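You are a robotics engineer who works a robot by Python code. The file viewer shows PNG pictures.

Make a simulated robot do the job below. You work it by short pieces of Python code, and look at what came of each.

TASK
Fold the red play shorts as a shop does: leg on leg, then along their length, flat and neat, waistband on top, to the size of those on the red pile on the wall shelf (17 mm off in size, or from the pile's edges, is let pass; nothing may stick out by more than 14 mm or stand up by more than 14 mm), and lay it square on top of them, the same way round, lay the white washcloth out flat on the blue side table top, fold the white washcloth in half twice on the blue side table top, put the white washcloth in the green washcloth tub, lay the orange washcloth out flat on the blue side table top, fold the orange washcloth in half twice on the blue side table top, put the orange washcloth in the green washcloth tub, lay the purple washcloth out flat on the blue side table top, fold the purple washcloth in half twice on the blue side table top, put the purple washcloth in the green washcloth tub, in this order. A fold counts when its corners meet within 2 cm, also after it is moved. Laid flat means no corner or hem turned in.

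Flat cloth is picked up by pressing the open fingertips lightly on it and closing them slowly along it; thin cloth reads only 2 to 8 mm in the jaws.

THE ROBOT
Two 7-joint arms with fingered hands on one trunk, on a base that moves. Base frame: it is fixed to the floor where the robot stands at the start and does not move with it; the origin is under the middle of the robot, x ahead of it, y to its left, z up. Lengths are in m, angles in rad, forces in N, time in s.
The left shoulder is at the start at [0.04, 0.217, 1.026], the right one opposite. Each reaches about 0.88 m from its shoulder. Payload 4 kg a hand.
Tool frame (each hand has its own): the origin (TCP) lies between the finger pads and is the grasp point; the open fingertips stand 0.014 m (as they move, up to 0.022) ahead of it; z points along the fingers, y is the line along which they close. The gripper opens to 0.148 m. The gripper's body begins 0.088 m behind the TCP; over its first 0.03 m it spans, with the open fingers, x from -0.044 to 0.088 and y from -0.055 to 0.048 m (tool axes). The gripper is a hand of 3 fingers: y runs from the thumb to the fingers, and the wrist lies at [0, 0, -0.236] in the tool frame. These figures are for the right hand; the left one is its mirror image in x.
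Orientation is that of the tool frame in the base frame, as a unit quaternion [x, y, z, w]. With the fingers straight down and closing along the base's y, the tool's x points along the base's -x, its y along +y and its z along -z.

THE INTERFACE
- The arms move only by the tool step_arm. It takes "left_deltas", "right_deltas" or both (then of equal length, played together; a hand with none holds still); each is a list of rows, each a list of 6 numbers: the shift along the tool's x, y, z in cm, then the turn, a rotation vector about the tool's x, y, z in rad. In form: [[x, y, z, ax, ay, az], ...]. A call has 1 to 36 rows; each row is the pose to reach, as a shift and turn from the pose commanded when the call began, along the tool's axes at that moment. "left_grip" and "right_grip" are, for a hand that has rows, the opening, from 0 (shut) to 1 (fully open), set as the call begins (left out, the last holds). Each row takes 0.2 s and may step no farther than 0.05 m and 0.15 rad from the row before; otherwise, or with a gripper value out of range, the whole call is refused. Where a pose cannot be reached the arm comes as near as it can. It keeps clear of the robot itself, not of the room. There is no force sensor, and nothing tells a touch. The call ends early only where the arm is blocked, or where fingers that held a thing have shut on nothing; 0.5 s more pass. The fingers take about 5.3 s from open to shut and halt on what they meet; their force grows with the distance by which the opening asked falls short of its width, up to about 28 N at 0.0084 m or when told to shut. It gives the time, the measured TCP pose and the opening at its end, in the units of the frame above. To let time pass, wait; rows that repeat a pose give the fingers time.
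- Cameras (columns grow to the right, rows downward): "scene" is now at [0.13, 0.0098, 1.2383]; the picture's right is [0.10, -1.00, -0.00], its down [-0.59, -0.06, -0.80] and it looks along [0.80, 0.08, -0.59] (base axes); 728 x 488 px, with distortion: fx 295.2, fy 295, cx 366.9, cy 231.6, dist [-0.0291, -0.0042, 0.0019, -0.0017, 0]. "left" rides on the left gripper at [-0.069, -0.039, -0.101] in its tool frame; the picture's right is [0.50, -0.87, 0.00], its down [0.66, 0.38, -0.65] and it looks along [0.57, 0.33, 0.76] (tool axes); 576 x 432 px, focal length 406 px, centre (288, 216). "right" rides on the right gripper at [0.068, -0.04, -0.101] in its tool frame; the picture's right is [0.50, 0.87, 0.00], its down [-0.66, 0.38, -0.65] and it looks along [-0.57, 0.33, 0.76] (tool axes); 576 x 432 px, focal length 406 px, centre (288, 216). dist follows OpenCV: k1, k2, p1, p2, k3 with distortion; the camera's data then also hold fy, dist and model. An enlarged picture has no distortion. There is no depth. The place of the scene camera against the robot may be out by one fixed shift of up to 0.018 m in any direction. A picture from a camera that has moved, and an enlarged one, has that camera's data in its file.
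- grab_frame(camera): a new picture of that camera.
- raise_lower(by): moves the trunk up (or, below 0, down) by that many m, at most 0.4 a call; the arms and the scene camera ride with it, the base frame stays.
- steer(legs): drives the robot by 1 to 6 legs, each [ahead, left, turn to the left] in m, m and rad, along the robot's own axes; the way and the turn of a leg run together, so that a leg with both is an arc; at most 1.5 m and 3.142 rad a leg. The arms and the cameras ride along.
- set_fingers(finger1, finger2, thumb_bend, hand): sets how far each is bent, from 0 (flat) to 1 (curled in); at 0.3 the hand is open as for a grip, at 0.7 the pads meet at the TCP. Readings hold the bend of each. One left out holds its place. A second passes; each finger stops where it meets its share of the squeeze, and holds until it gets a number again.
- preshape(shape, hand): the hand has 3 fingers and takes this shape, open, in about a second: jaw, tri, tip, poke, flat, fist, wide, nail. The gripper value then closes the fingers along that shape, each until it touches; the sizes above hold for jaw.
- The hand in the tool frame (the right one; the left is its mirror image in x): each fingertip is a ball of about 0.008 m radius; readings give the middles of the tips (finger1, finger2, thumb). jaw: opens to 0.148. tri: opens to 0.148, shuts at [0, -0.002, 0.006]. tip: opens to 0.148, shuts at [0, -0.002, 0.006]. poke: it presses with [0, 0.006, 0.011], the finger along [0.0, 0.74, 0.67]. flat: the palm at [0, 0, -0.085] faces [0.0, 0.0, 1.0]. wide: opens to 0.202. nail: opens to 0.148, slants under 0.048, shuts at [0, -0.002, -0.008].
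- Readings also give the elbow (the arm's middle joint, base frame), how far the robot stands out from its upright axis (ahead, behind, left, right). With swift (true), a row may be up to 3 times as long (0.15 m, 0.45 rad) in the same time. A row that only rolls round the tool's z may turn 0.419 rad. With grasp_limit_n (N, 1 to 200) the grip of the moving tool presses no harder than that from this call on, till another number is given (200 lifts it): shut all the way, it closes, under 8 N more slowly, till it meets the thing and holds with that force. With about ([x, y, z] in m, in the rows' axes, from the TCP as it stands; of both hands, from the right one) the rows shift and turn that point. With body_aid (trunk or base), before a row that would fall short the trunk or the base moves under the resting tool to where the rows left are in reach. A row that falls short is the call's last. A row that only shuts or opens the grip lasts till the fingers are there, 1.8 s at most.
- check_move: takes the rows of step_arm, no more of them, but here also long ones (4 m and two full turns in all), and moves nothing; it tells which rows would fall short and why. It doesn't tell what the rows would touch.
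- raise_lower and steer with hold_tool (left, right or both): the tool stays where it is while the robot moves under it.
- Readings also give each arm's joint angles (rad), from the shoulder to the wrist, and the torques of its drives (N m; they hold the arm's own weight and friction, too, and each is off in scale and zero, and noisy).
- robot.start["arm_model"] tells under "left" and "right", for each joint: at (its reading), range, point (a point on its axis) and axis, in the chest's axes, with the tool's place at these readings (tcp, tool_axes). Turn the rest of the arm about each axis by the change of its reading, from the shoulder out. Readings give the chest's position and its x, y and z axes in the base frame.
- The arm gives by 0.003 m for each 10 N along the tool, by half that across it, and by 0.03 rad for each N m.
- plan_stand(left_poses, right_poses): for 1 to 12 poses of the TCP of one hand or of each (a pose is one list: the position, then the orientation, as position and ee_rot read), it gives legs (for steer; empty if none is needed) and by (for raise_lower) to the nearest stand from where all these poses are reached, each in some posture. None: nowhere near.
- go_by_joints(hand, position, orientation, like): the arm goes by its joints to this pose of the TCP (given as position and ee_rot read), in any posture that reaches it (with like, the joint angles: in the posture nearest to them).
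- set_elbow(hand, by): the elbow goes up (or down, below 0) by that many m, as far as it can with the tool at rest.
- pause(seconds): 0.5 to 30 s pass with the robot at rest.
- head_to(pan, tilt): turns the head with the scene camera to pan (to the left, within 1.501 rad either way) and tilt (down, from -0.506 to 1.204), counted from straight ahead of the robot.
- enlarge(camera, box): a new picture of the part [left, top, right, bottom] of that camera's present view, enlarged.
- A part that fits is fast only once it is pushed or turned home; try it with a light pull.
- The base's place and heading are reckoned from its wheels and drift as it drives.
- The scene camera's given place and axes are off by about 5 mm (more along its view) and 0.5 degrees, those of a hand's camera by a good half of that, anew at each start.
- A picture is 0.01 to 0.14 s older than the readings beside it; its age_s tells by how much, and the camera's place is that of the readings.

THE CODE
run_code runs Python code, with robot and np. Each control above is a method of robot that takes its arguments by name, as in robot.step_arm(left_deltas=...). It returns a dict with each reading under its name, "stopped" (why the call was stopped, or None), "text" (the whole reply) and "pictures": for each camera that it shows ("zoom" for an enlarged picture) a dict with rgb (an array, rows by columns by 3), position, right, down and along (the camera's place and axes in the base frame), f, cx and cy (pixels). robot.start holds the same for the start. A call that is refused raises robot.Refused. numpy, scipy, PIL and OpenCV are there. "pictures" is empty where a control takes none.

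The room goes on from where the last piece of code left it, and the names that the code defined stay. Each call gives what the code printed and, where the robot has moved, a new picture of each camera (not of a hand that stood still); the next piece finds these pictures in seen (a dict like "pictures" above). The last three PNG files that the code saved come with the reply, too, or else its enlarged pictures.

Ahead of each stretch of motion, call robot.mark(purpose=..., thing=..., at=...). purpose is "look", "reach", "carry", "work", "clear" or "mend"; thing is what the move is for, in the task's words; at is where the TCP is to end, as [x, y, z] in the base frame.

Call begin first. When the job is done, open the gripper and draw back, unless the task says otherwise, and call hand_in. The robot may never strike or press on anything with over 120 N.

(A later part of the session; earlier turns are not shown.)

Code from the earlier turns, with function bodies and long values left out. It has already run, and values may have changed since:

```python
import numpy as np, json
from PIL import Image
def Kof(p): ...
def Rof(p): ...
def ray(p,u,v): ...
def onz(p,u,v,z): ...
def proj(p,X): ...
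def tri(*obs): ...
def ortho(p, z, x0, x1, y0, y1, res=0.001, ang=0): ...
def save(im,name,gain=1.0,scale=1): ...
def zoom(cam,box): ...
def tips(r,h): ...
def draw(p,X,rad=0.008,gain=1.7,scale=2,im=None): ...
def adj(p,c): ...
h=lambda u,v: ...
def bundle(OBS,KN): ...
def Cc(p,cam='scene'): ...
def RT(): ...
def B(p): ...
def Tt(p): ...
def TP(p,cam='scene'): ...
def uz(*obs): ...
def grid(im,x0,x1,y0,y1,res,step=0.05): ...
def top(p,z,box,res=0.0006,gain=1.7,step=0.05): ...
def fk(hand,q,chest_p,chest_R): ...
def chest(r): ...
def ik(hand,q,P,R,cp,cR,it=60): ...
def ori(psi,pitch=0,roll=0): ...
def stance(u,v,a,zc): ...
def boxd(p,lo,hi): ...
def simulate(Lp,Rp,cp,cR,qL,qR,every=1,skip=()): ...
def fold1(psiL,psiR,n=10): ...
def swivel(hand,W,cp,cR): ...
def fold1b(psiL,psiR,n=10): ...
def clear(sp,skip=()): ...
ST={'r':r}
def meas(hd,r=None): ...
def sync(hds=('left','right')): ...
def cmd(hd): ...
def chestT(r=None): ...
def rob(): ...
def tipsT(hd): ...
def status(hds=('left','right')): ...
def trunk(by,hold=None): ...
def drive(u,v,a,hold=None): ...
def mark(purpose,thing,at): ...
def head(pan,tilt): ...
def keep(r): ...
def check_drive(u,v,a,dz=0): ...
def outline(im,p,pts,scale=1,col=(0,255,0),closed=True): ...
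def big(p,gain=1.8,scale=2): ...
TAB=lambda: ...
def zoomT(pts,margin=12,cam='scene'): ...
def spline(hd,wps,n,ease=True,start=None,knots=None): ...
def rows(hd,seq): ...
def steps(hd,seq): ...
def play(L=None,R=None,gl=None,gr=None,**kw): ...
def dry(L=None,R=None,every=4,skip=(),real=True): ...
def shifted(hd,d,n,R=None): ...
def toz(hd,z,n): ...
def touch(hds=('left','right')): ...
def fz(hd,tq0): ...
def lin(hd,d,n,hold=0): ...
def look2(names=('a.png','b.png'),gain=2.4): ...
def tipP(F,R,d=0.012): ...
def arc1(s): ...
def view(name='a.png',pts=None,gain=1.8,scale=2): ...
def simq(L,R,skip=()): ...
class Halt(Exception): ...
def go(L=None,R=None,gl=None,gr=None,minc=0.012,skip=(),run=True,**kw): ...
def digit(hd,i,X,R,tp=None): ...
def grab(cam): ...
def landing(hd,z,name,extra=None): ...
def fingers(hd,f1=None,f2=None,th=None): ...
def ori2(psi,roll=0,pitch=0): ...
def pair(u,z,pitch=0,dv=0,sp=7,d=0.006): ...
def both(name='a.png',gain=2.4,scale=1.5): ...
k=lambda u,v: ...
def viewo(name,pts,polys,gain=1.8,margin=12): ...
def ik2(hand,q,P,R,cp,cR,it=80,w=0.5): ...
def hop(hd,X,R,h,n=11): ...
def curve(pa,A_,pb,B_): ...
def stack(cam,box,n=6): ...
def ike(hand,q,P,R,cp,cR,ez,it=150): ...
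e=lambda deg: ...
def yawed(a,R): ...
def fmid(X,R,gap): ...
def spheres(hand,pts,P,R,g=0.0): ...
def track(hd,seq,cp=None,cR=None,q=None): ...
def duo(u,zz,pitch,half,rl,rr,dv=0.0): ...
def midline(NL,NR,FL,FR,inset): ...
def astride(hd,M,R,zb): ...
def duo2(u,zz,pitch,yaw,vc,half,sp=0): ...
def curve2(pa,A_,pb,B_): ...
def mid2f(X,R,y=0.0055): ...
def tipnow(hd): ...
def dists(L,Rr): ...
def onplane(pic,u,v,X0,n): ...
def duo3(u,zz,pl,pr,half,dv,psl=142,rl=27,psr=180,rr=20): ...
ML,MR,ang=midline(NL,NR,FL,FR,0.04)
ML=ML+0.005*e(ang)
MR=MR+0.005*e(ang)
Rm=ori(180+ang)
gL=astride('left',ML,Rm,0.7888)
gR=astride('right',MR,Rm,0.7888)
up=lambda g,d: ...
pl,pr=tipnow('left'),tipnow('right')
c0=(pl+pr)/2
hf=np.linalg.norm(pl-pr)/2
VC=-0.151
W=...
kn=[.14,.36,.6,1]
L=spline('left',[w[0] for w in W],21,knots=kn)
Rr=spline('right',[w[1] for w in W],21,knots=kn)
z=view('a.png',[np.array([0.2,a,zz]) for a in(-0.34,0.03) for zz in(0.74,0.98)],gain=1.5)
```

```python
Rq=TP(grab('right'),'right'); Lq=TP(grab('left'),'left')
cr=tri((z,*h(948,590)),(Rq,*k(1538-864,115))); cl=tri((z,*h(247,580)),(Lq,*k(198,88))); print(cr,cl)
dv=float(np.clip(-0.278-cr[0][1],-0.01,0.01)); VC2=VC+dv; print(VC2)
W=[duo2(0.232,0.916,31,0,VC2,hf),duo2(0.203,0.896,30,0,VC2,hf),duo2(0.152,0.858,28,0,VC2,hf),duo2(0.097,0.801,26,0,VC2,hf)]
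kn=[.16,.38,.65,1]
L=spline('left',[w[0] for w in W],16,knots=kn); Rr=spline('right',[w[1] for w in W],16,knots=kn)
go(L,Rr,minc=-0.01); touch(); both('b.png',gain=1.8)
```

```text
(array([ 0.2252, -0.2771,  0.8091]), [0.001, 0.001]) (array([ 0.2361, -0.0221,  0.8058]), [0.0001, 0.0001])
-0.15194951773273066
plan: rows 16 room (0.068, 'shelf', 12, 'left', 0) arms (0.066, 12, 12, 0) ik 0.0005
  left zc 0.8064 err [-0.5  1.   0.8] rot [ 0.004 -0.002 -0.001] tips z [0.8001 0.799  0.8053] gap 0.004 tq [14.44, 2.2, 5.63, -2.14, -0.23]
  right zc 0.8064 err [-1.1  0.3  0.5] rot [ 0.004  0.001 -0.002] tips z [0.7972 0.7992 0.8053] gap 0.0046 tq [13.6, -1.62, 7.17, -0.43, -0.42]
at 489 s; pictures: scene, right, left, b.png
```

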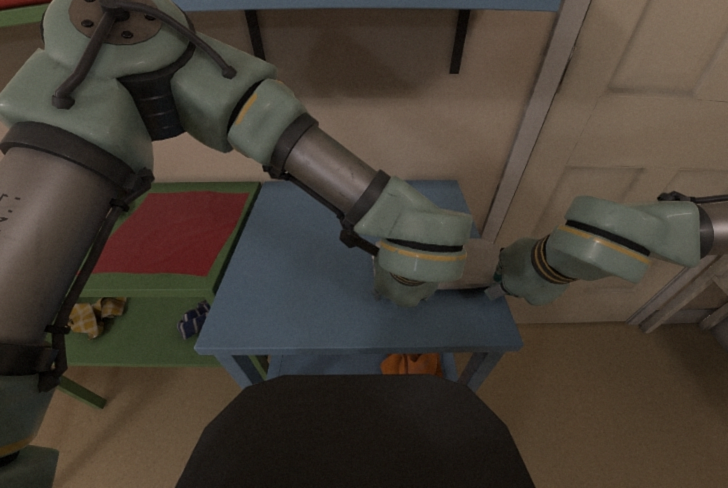

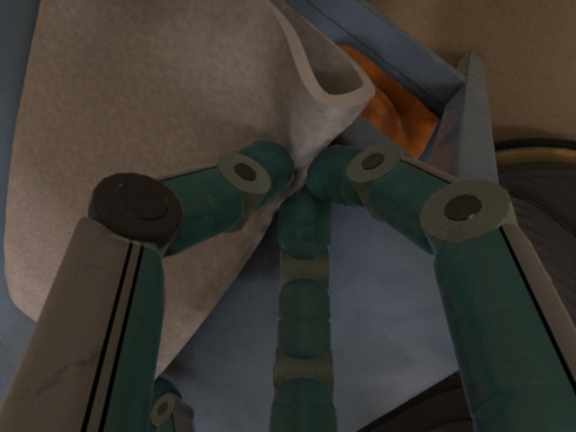

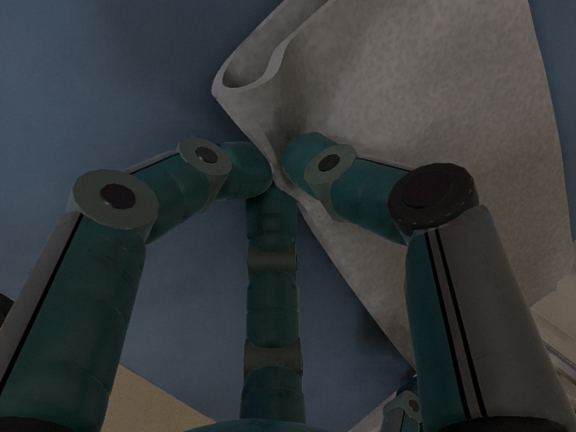

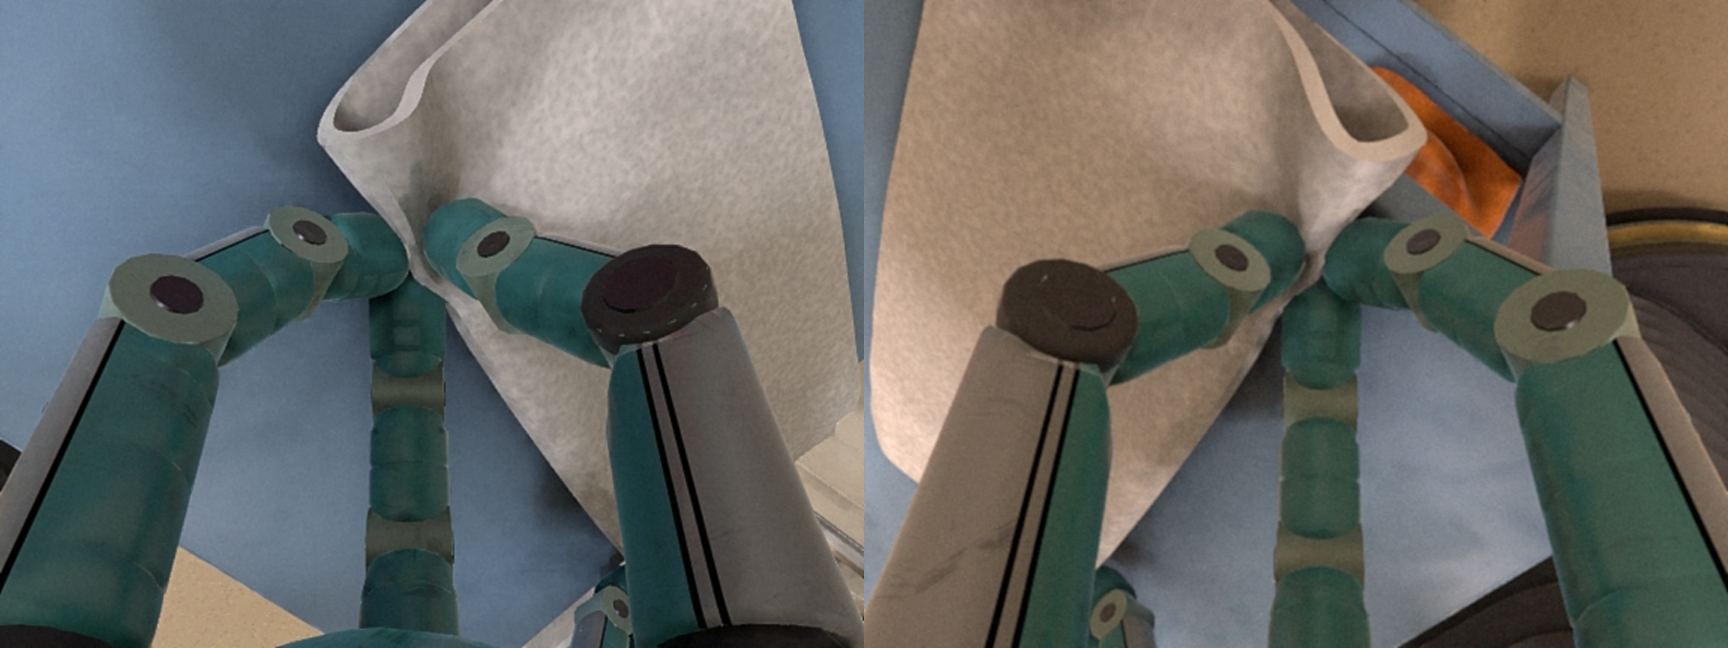

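```python
W=[duo2(0.080,0.804,19,0,VC2,hf),duo2(0.080,0.835,15,0,VC2,hf)]
Rp=ori2(270,45,0)
preR=(np.array([0.15,-0.325,0.835]),Rp)
parkL=(np.array([0.11,0.14,0.91]),ori2(180,-12,10))
kn=[.22,.36,.66,1]
L=spline('left',[W[0][0],W[1][0],(np.array([0.09,0.02,0.885]),ori2(180,-5,12)),parkL],27,knots=kn)
Rr=spline('right',[W[0][1],W[1][1],(np.array([0.105,-0.285,0.865]),ori2(222,22,8)),preR],27,knots=kn)
mark('clear','white washcloth',preR[0])
go(L,Rr,gl=0.035,gr=0.046,minc=-0.01); status()
z=view('a.png',[np.array([u,a,0.78]) for a in(-0.34,0.03) for u in(0.04,0.28)],gain=1.5); both('b.png',gain=1.8)
```

```text
plan: rows 27 room (0.076, 'top', 15, 'left', 0) arms (0.066, 12, 12, 0) ik 0.0002
left tcp [0.11   0.1408 0.9111] err mm [-0.   0.8  1.1] rot 0.004 gap 0.0354 bend [0.61, 0.6, 0.61] 
   q [2.131, 0.761, -1.82, 2.121, -1.702, 1.48, 0.874] elb [-0.037  0.449  1.15 ] (0.115, 'shelf', 12)
right tcp [ 0.1499 -0.325   0.8355] err mm [-0.1  0.   0.5] rot 0.006 gap 0.0464 bend [0.57, 0.58, 0.58] 
   q [1.796, 1.197, -1.89, 1.513, -1.143, 1.527, -1.883] elb [-0.128 -0.544  1.031] (0.151, 'top', 15)
arms 0.438 t 495.3 chest z 1.0039 robot [-0.3233 -0.0019 -0.004 ] stopped None
at 495 s; pictures: scene, right, left, a.png, b.png
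```

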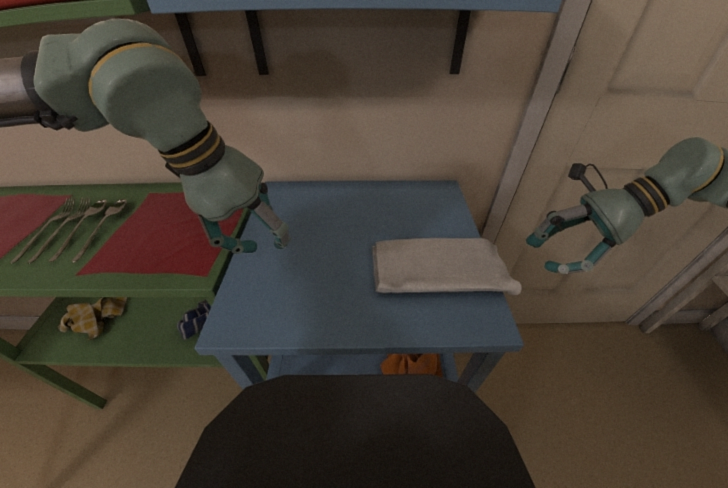

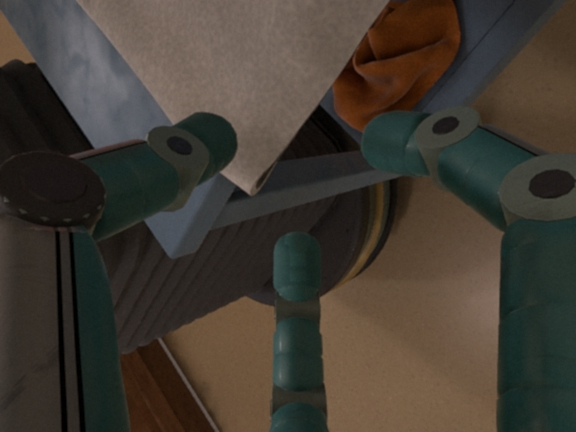

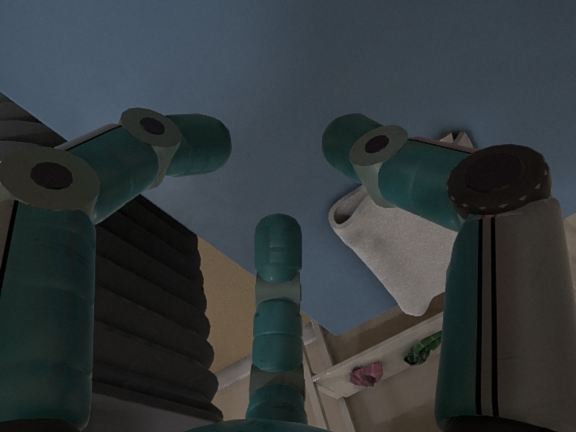

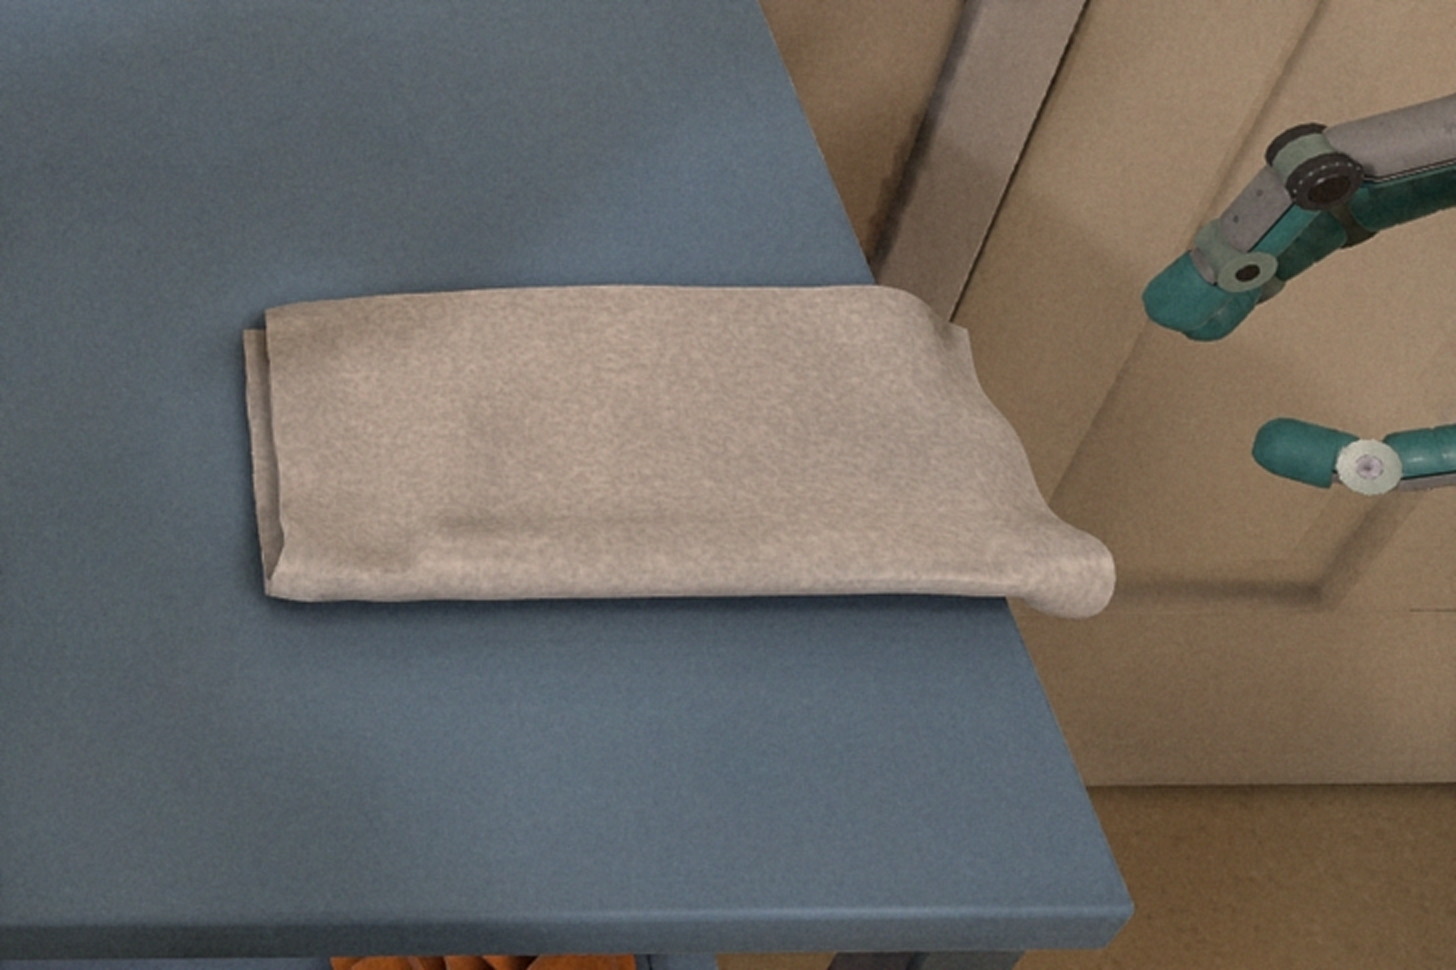

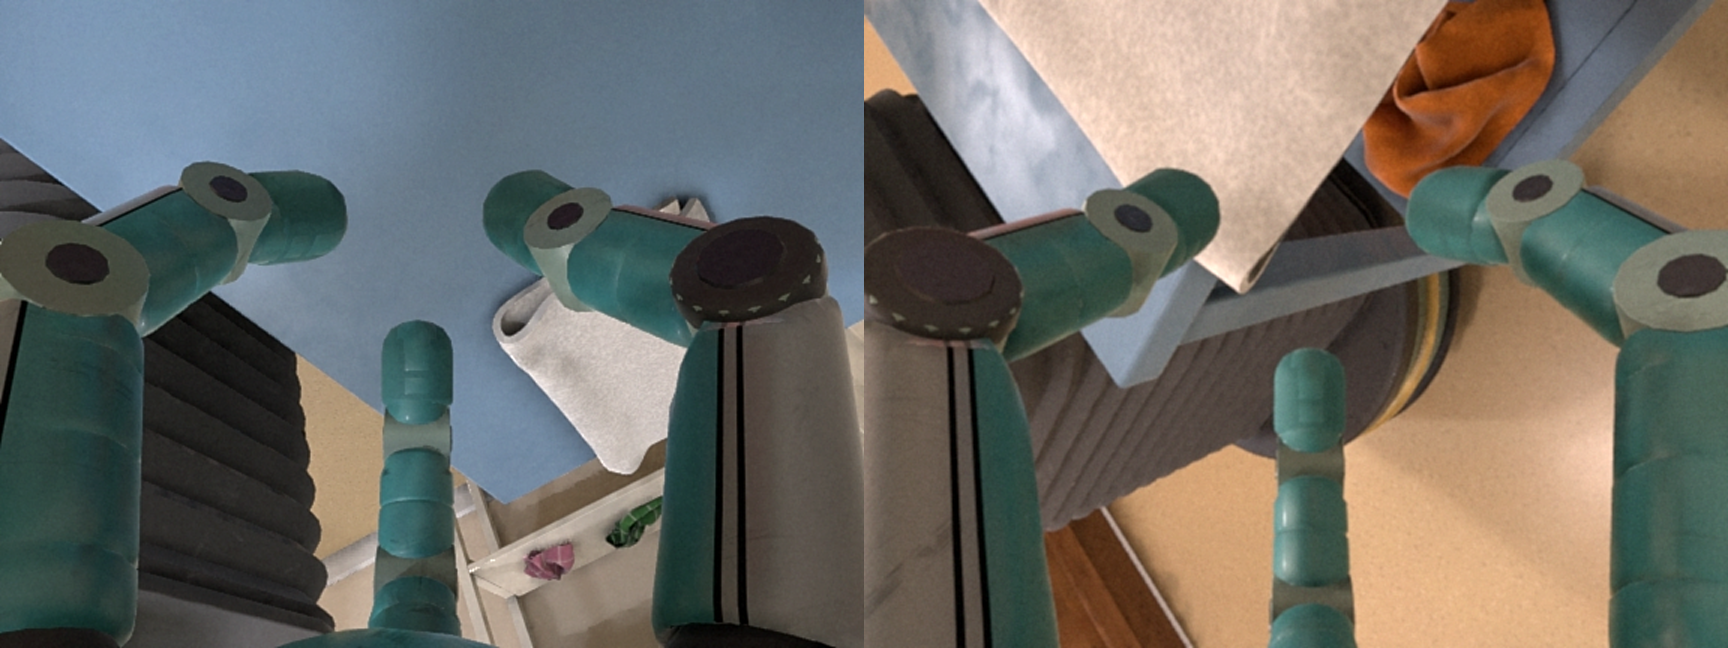

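```python
Rq=TP(grab('right'),'right'); Lq=TP(grab('left'),'left')
print('FL bottom',tri((z,*h(244,329)),(Lq,*k(676,200))),onz(z,*h(244,329),0.784))
print('FL top',tri((z,*h(266,309)),(Lq,*k(693,198))),onz(z,*h(266,309),0.788))
print('NL nose',tri((z,*h(270,590)),(Lq,*k(494,330))),onz(z,*h(270,590),0.79))
print('NR nose',tri((z,*h(1112,575)),(Rq,*k(1245-864,285))))
for px in[(1000,410),(1025,455),(1045,505)]:
    o,d=ray(z,*h(*px)); print(px,[np.round(onz(z,*h(*px),zz),4) for zz in(0.775,0.782)])
B_=[k(a-864,b) for a,b in[(1275,250),(1320,185),(1365,125),(1410,60),(1450,0)]]
H=curve2(z,[h(*p) for p in[(1000,412),(1025,457),(1045,505),(1070,526)]],Rq,B_)
print('edge',onz(z,*h(1005,600),0.78),onz(z,*h(872,282),0.78))
print('far hem',[np.round(onz(z,*h(*p),0.788),4) for p in[(400,293),(560,286),(700,287),(860,285)]])
save(top(z,0.788,(0.03,0.28,-0.33,0.02),res=0.0004),'a.png')
```

```text
FL bottom (array([ 0.2088, -0.0222,  0.7826]), [0.0, 0.0]) [ 0.2074 -0.0221  0.784 ]
FL top (array([ 0.2184, -0.0299,  0.7815]), [0.0009, 0.0009]) [ 0.2132 -0.0299  0.788 ]
NL nose (array([ 0.0936, -0.0276,  0.791 ]), [0.0005, 0.0005]) [ 0.0937 -0.0273  0.79  ]
NR nose (array([ 0.0986, -0.2834,  0.787 ]), [0.0004, 0.0004])
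(1000, 410) [array([ 0.1753, -0.2792,  0.775 ]), array([ 0.1693, -0.2749,  0.782 ])]
(1025, 455) [array([ 0.1556, -0.2807,  0.775 ]), array([ 0.1498, -0.2764,  0.782 ])]
(1045, 505) [array([ 0.1348, -0.2798,  0.775 ]), array([ 0.1294, -0.2755,  0.782 ])]
[499.8 205.8] (array([ 0.1766, -0.2805,  0.7725]), [0.0001, 0.0001])
[512.2 228.2] (array([ 0.155 , -0.2808,  0.7745]), [0.0001, 0.0001])
[522.2 252.2] (array([ 0.135 , -0.2799,  0.7747]), [0.0001, 0.0001])
[534.8 262.8] (array([ 0.123 , -0.282 ,  0.7794]), [0.0, 0.0])
edge [ 0.0949 -0.2514  0.78  ] [ 0.2326 -0.2507  0.78  ]
far hem [array([ 0.2207, -0.0776,  0.788 ]), array([ 0.2236, -0.1348,  0.788 ]), array([ 0.2226, -0.1845,  0.788 ]), array([ 0.2231, -0.2415,  0.788 ])]
at 495 s; pictures: a.png
```

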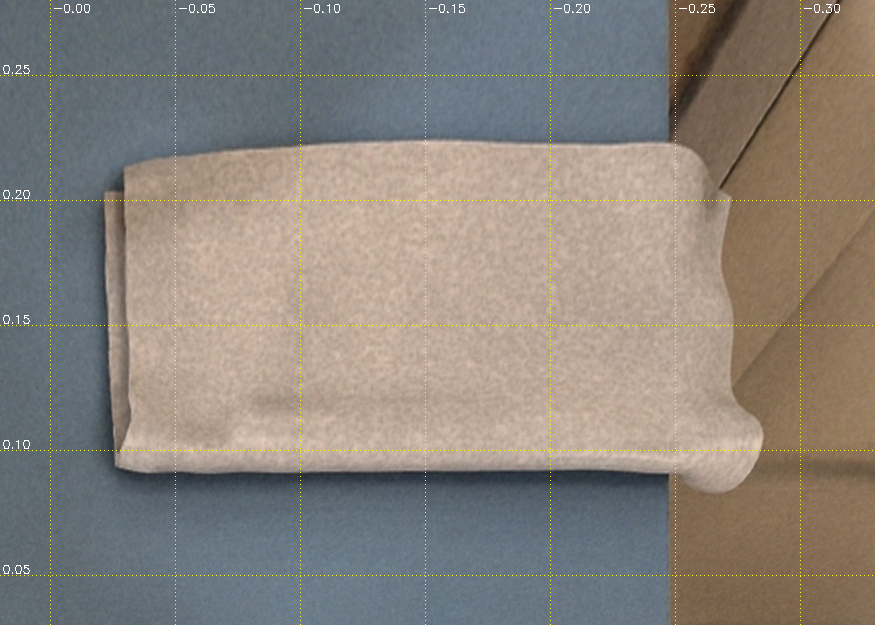

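```python
print('edge by hand cam',[np.round(onz(Rq,*k(a-864,b),0.78),4) for a,b in[(1190,262),(1150,322),(1118,372)]])
UC=0.156
Rp=ori2(270,55,0)
mark('reach','white washcloth',[UC,-0.255,0.795])
fingers('right',0.68,0.68,0.50)
Rr=spline('right',[mid2f([UC,-0.312,0.768],Rp),mid2f([UC,-0.29,0.757],Rp),mid2f([UC,-0.2655,0.758],Rp)],11,knots=[.5,.72,1])
print(track('right',Rr))
go(R=Rr,minc=-0.01); print(tipsT('right'))
z=view('a.png',[np.array([u,a,0.78]) for a in(-0.34,-0.2) for u in(0.08,0.24)],gain=1.6); save(big(grab('right'),1.8,2),'b.png')
```

```text
edge by hand cam [array([ 0.0793, -0.254 ,  0.78  ]), array([ 0.0409, -0.2511,  0.78  ]), array([ 0.0035, -0.2488,  0.78  ])]
(np.float64(0.0002), (0.67, 3), (0.065, 'top', 15), array([ 1.53,  1.12, -1.85,  1.5 , -0.88,  1.28, -1.99]), array([-0.1 , -0.53,  0.99]))
plan: rows 11 room (0.065, 'top', 15, 'right', 10) arms (0.402, 17, 17, 10) ik 0.0002
[[ 0.165  -0.2655  0.7582]
 [ 0.1464 -0.2657  0.758 ]
 [ 0.1567 -0.236   0.7997]]
at 499 s; pictures: scene, right, a.png, b.png
```

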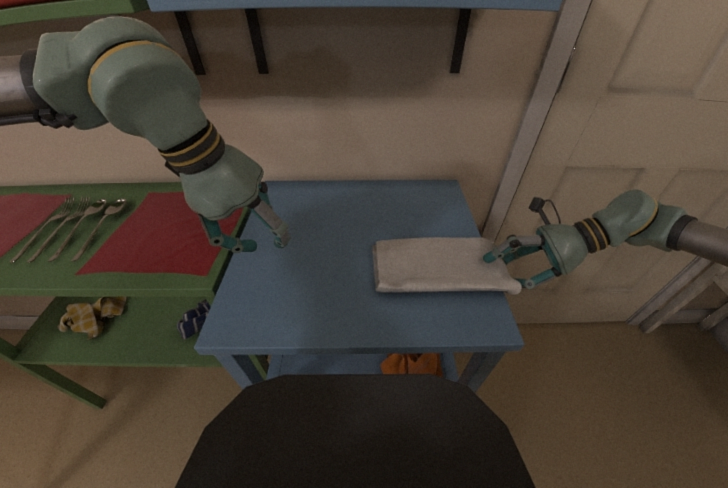

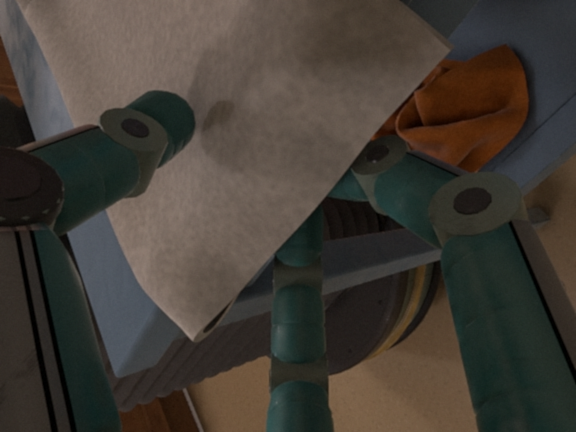

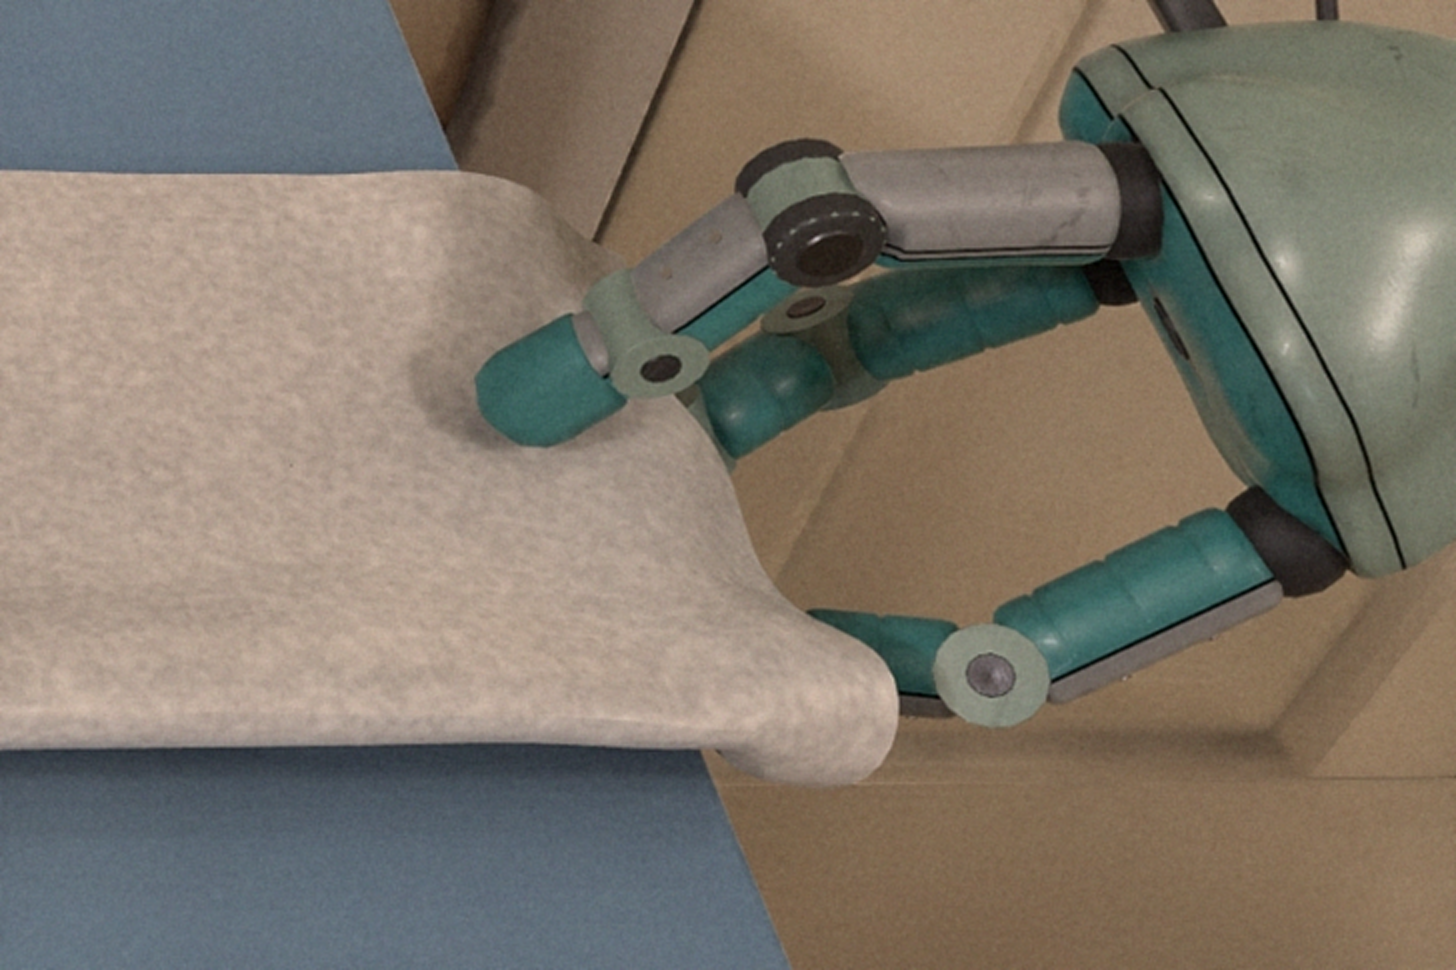

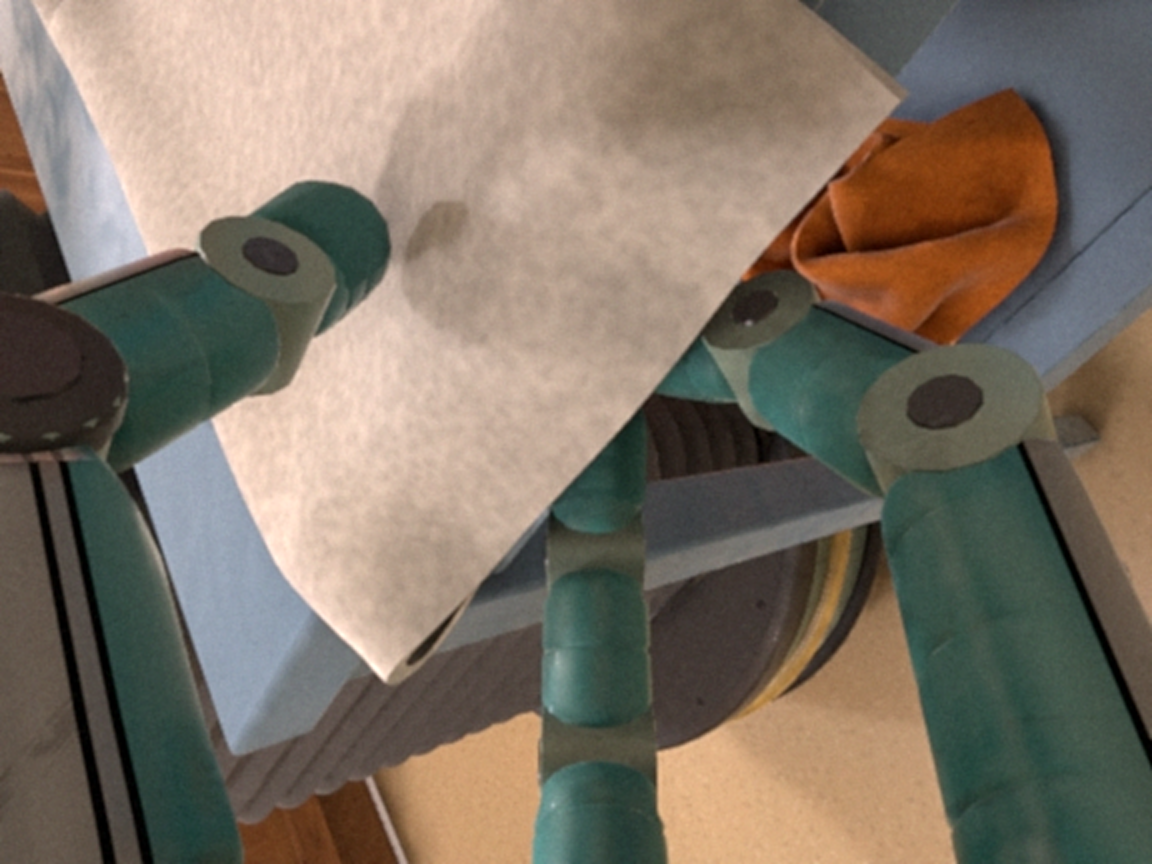

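```python
Rr=spline('right',[mid2f([UC,-0.2628,0.778],Rp),mid2f([UC,-0.2605,0.7865],Rp)],5)
go(R=Rr,minc=-0.01); print(tipsT('right')); touch(['right'])
z=view('a.png',[np.array([u,a,0.78]) for a in(-0.34,-0.2) for u in(0.08,0.24)],gain=1.6); save(big(grab('right'),1.8,2),'b.png')
```

```text
plan: rows 5 room (0.066, 'top', 15, 'right', 0) arms (0.389, 17, 17, 4) ik 0.0001
[[ 0.165  -0.2604  0.7869]
 [ 0.1464 -0.2605  0.7867]
 [ 0.1567 -0.2309  0.8284]]
  right zc 0.7944 err [-0.5  0.2  0.5] rot [ 0.004 -0.001 -0.   ] tips z [0.7869 0.7867 0.8284] gap 0.0365 tq [16.93, 0.36, 9.62, -0.53, 0.98]
at 500 s; pictures: scene, right, a.png, b.png
```

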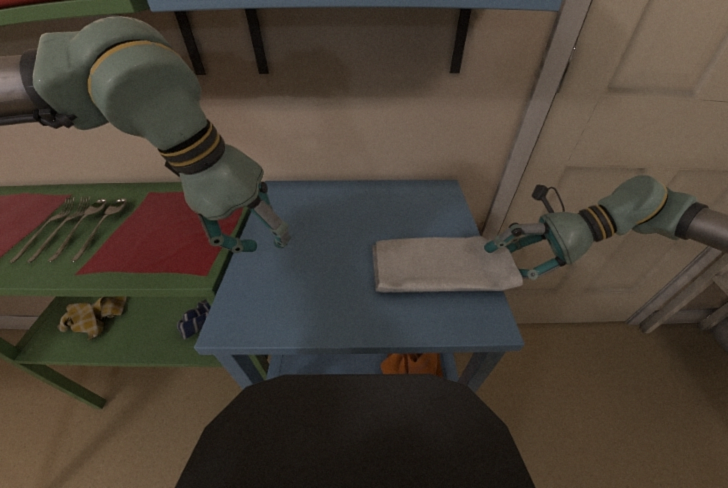

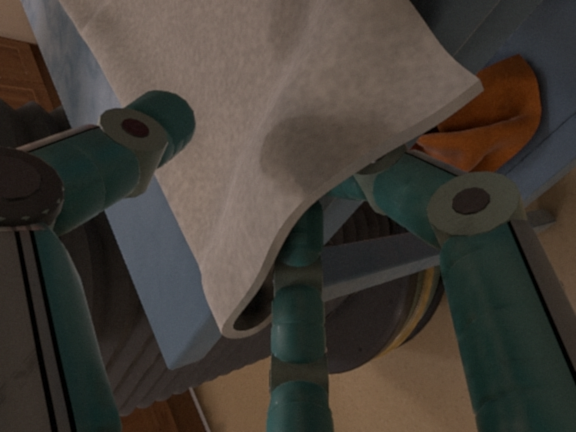

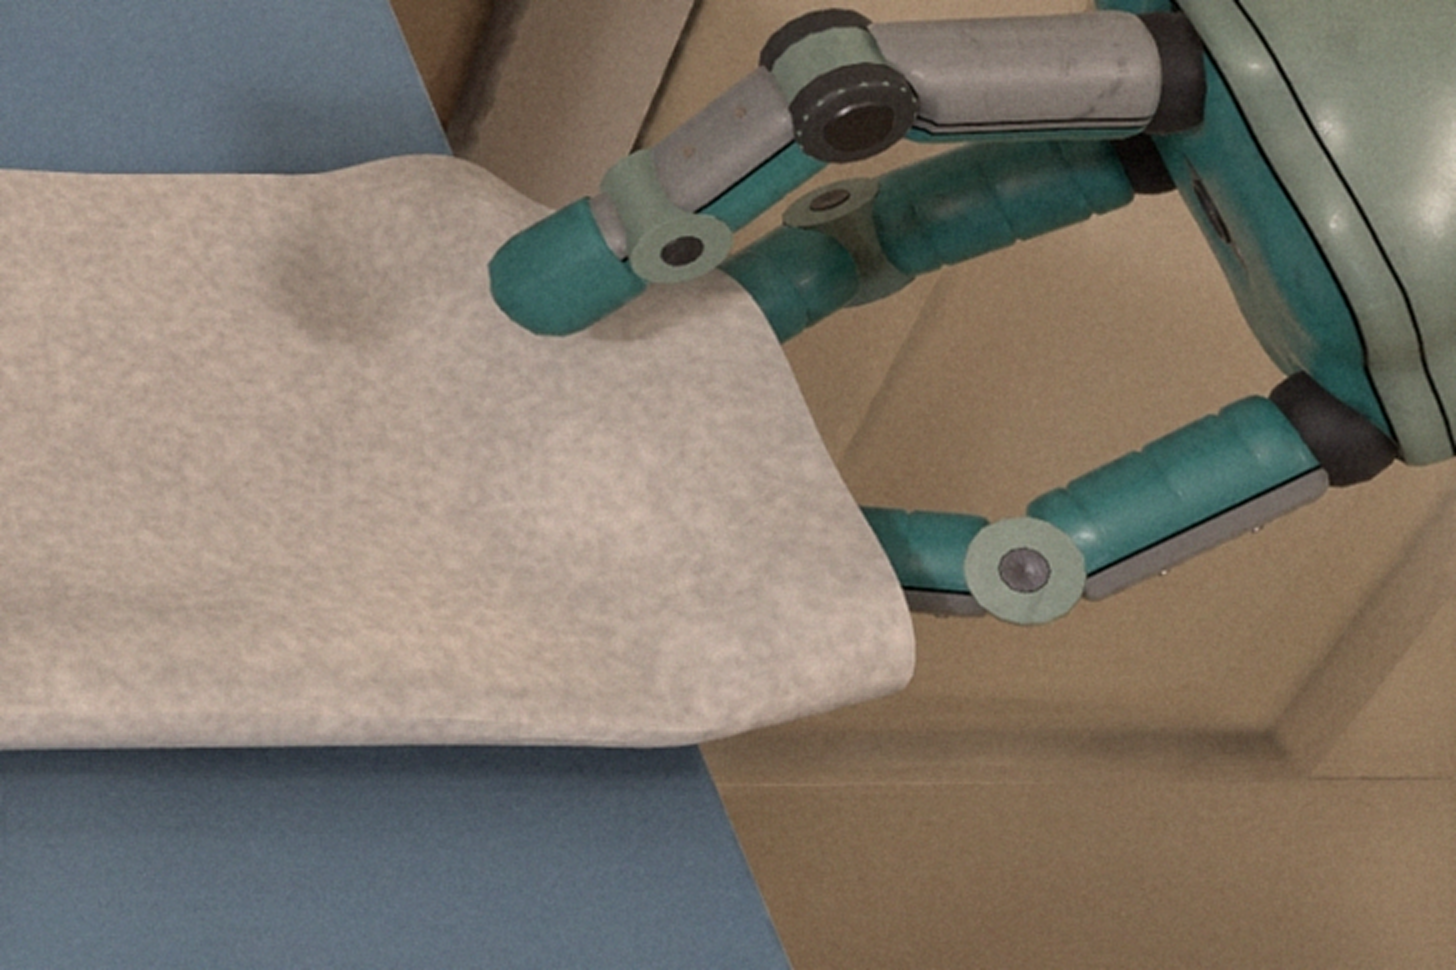

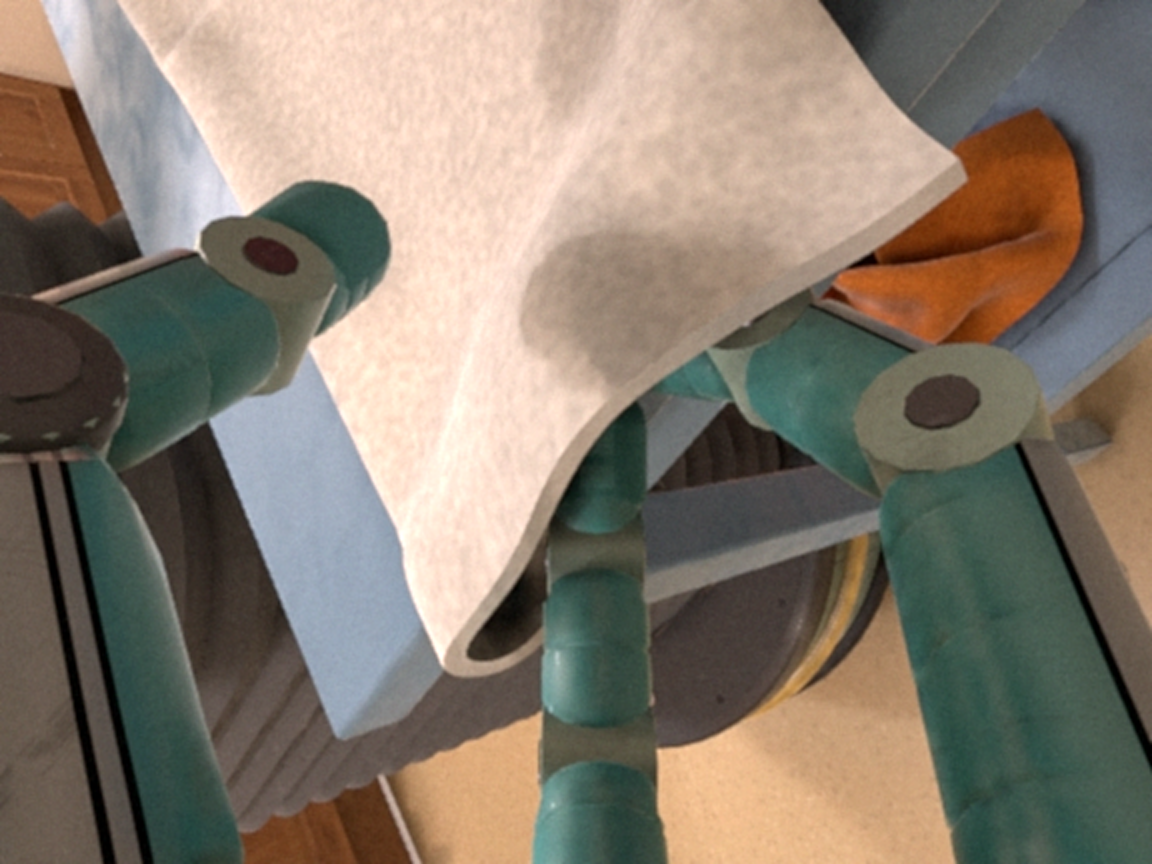

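```python
p2=stack('right',[210,150,390,350],5); Image.fromarray(big(p2,2.6,2)).save('a.png')
```

```text
at 500 s; pictures: a.png
```

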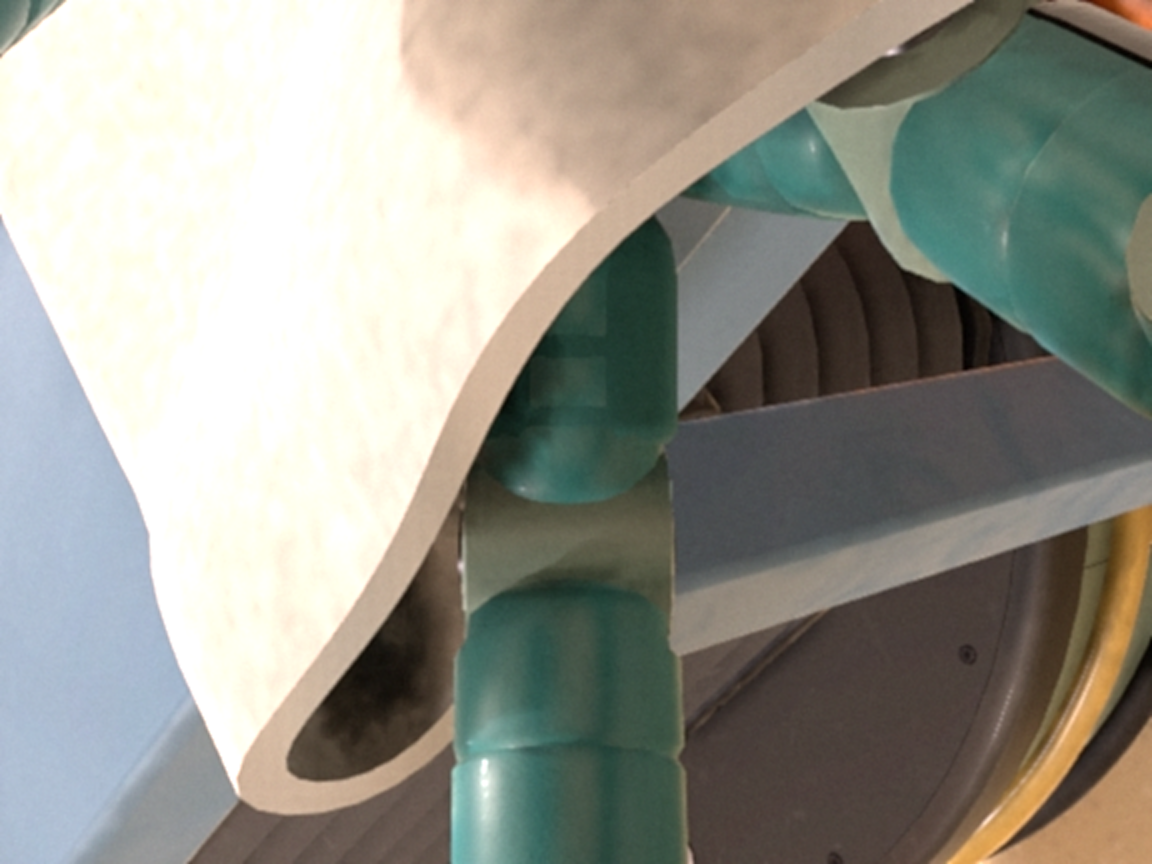

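```python
p3=stack('right',[290,170,370,250],8); im=big(p3,3.0,1.5)
Image.fromarray(im).save('a.png')
im2=big(p2,2.6,2)
I=Image.fromarray(im2); from PIL import ImageDraw
d=ImageDraw.Draw(I)
for zz,col in((0.78,(0,255,0)),(0.752,(255,0,0))):
    pts=[tuple((np.array(proj(p2,np.array([u,-0.2525,zz]))).ravel()+.5)*2-.5) for u in np.linspace(0.0,0.2,21)]
    d.line(pts,fill=col,width=1)
I.save('b.png')
for px in[(455,712),(400,770),(330,805)]: print(px,[np.round(onz(p2,*h(*px),zz),4) for zz in(0.775,0.782)])
for px in[(830,70),(640,210),(520,340),(440,480),(360,610)]: print('top',px,[np.round(onz(p2,*h(*px),zz),4) for zz in(0.795,0.802)])
```

```text
(455, 712) [array([ 0.0934, -0.2757,  0.775 ]), array([ 0.1014, -0.2785,  0.782 ])]
(400, 770) [array([ 0.0817, -0.2756,  0.775 ]), array([ 0.0904, -0.2785,  0.782 ])]
(330, 805) [array([ 0.0685, -0.2724,  0.775 ]), array([ 0.078 , -0.2755,  0.782 ])]
top (830, 70) [array([ 0.1776, -0.2728,  0.795 ]), array([ 0.181 , -0.2765,  0.802 ])]
top (640, 210) [array([ 0.1594, -0.2682,  0.795 ]), array([ 0.1642, -0.2723,  0.802 ])]
top (520, 340) [array([ 0.1435, -0.267 ,  0.795 ]), array([ 0.1494, -0.2712,  0.802 ])]
top (440, 480) [array([ 0.1283, -0.2692,  0.795 ]), array([ 0.1354, -0.2732,  0.802 ])]
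top (360, 610) [array([ 0.1119, -0.2711,  0.795 ]), array([ 0.1202, -0.2749,  0.802 ])]
at 500 s; pictures: a.png, b.png
```

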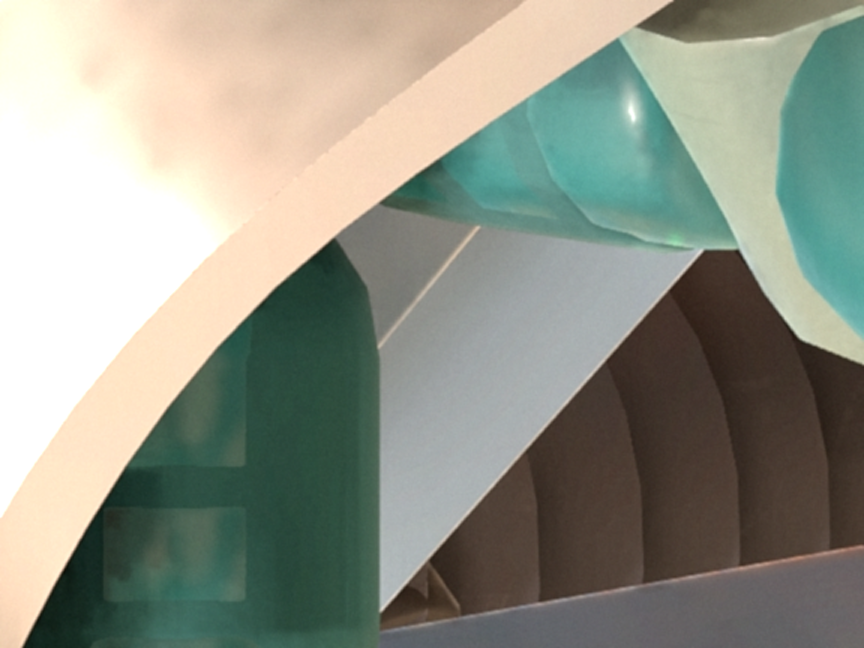

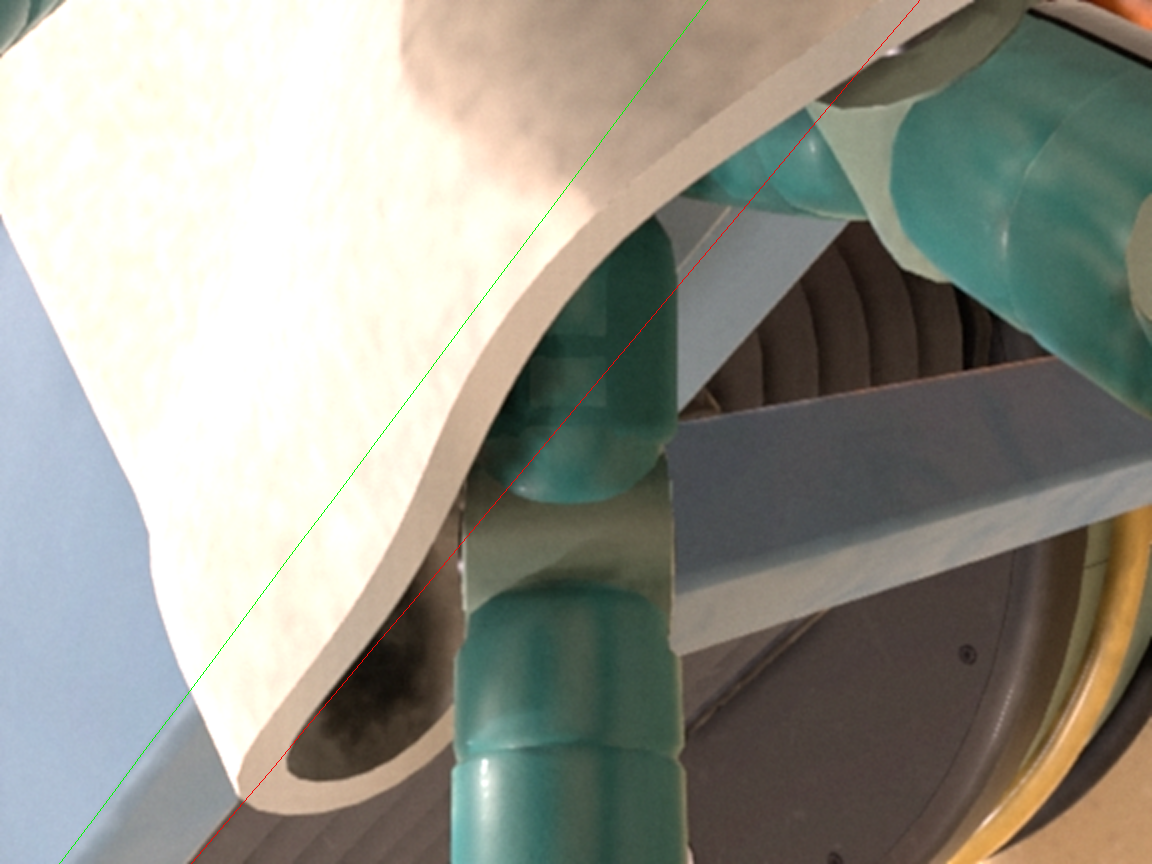

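```python
print(ST['r']['time'], ST['r']['right_bend'])
fingers('right',0.71,0.71,0.73); print(ST['r']['right_bend'],ST['r']['right_finger_gap'],ST['r']['right_fingertips'])
z=view('a.png',[np.array([u,a,0.78]) for a in(-0.34,-0.2) for u in(0.08,0.24)],gain=1.6)
p2=stack('right',[190,70,450,350],4); Image.fromarray(big(p2,1.7,2)).save('b.png')
```

```text
500.4 [0.68, 0.68, 0.5]
[0.7, 0.7, 0.69] 0.0066 [[0.006, 0.0069, 0.0061], [-0.0062, 0.007, 0.0062], [-0.0006, -0.0139, 0.0082]]
at 502 s; pictures: scene, right, a.png, b.png
```

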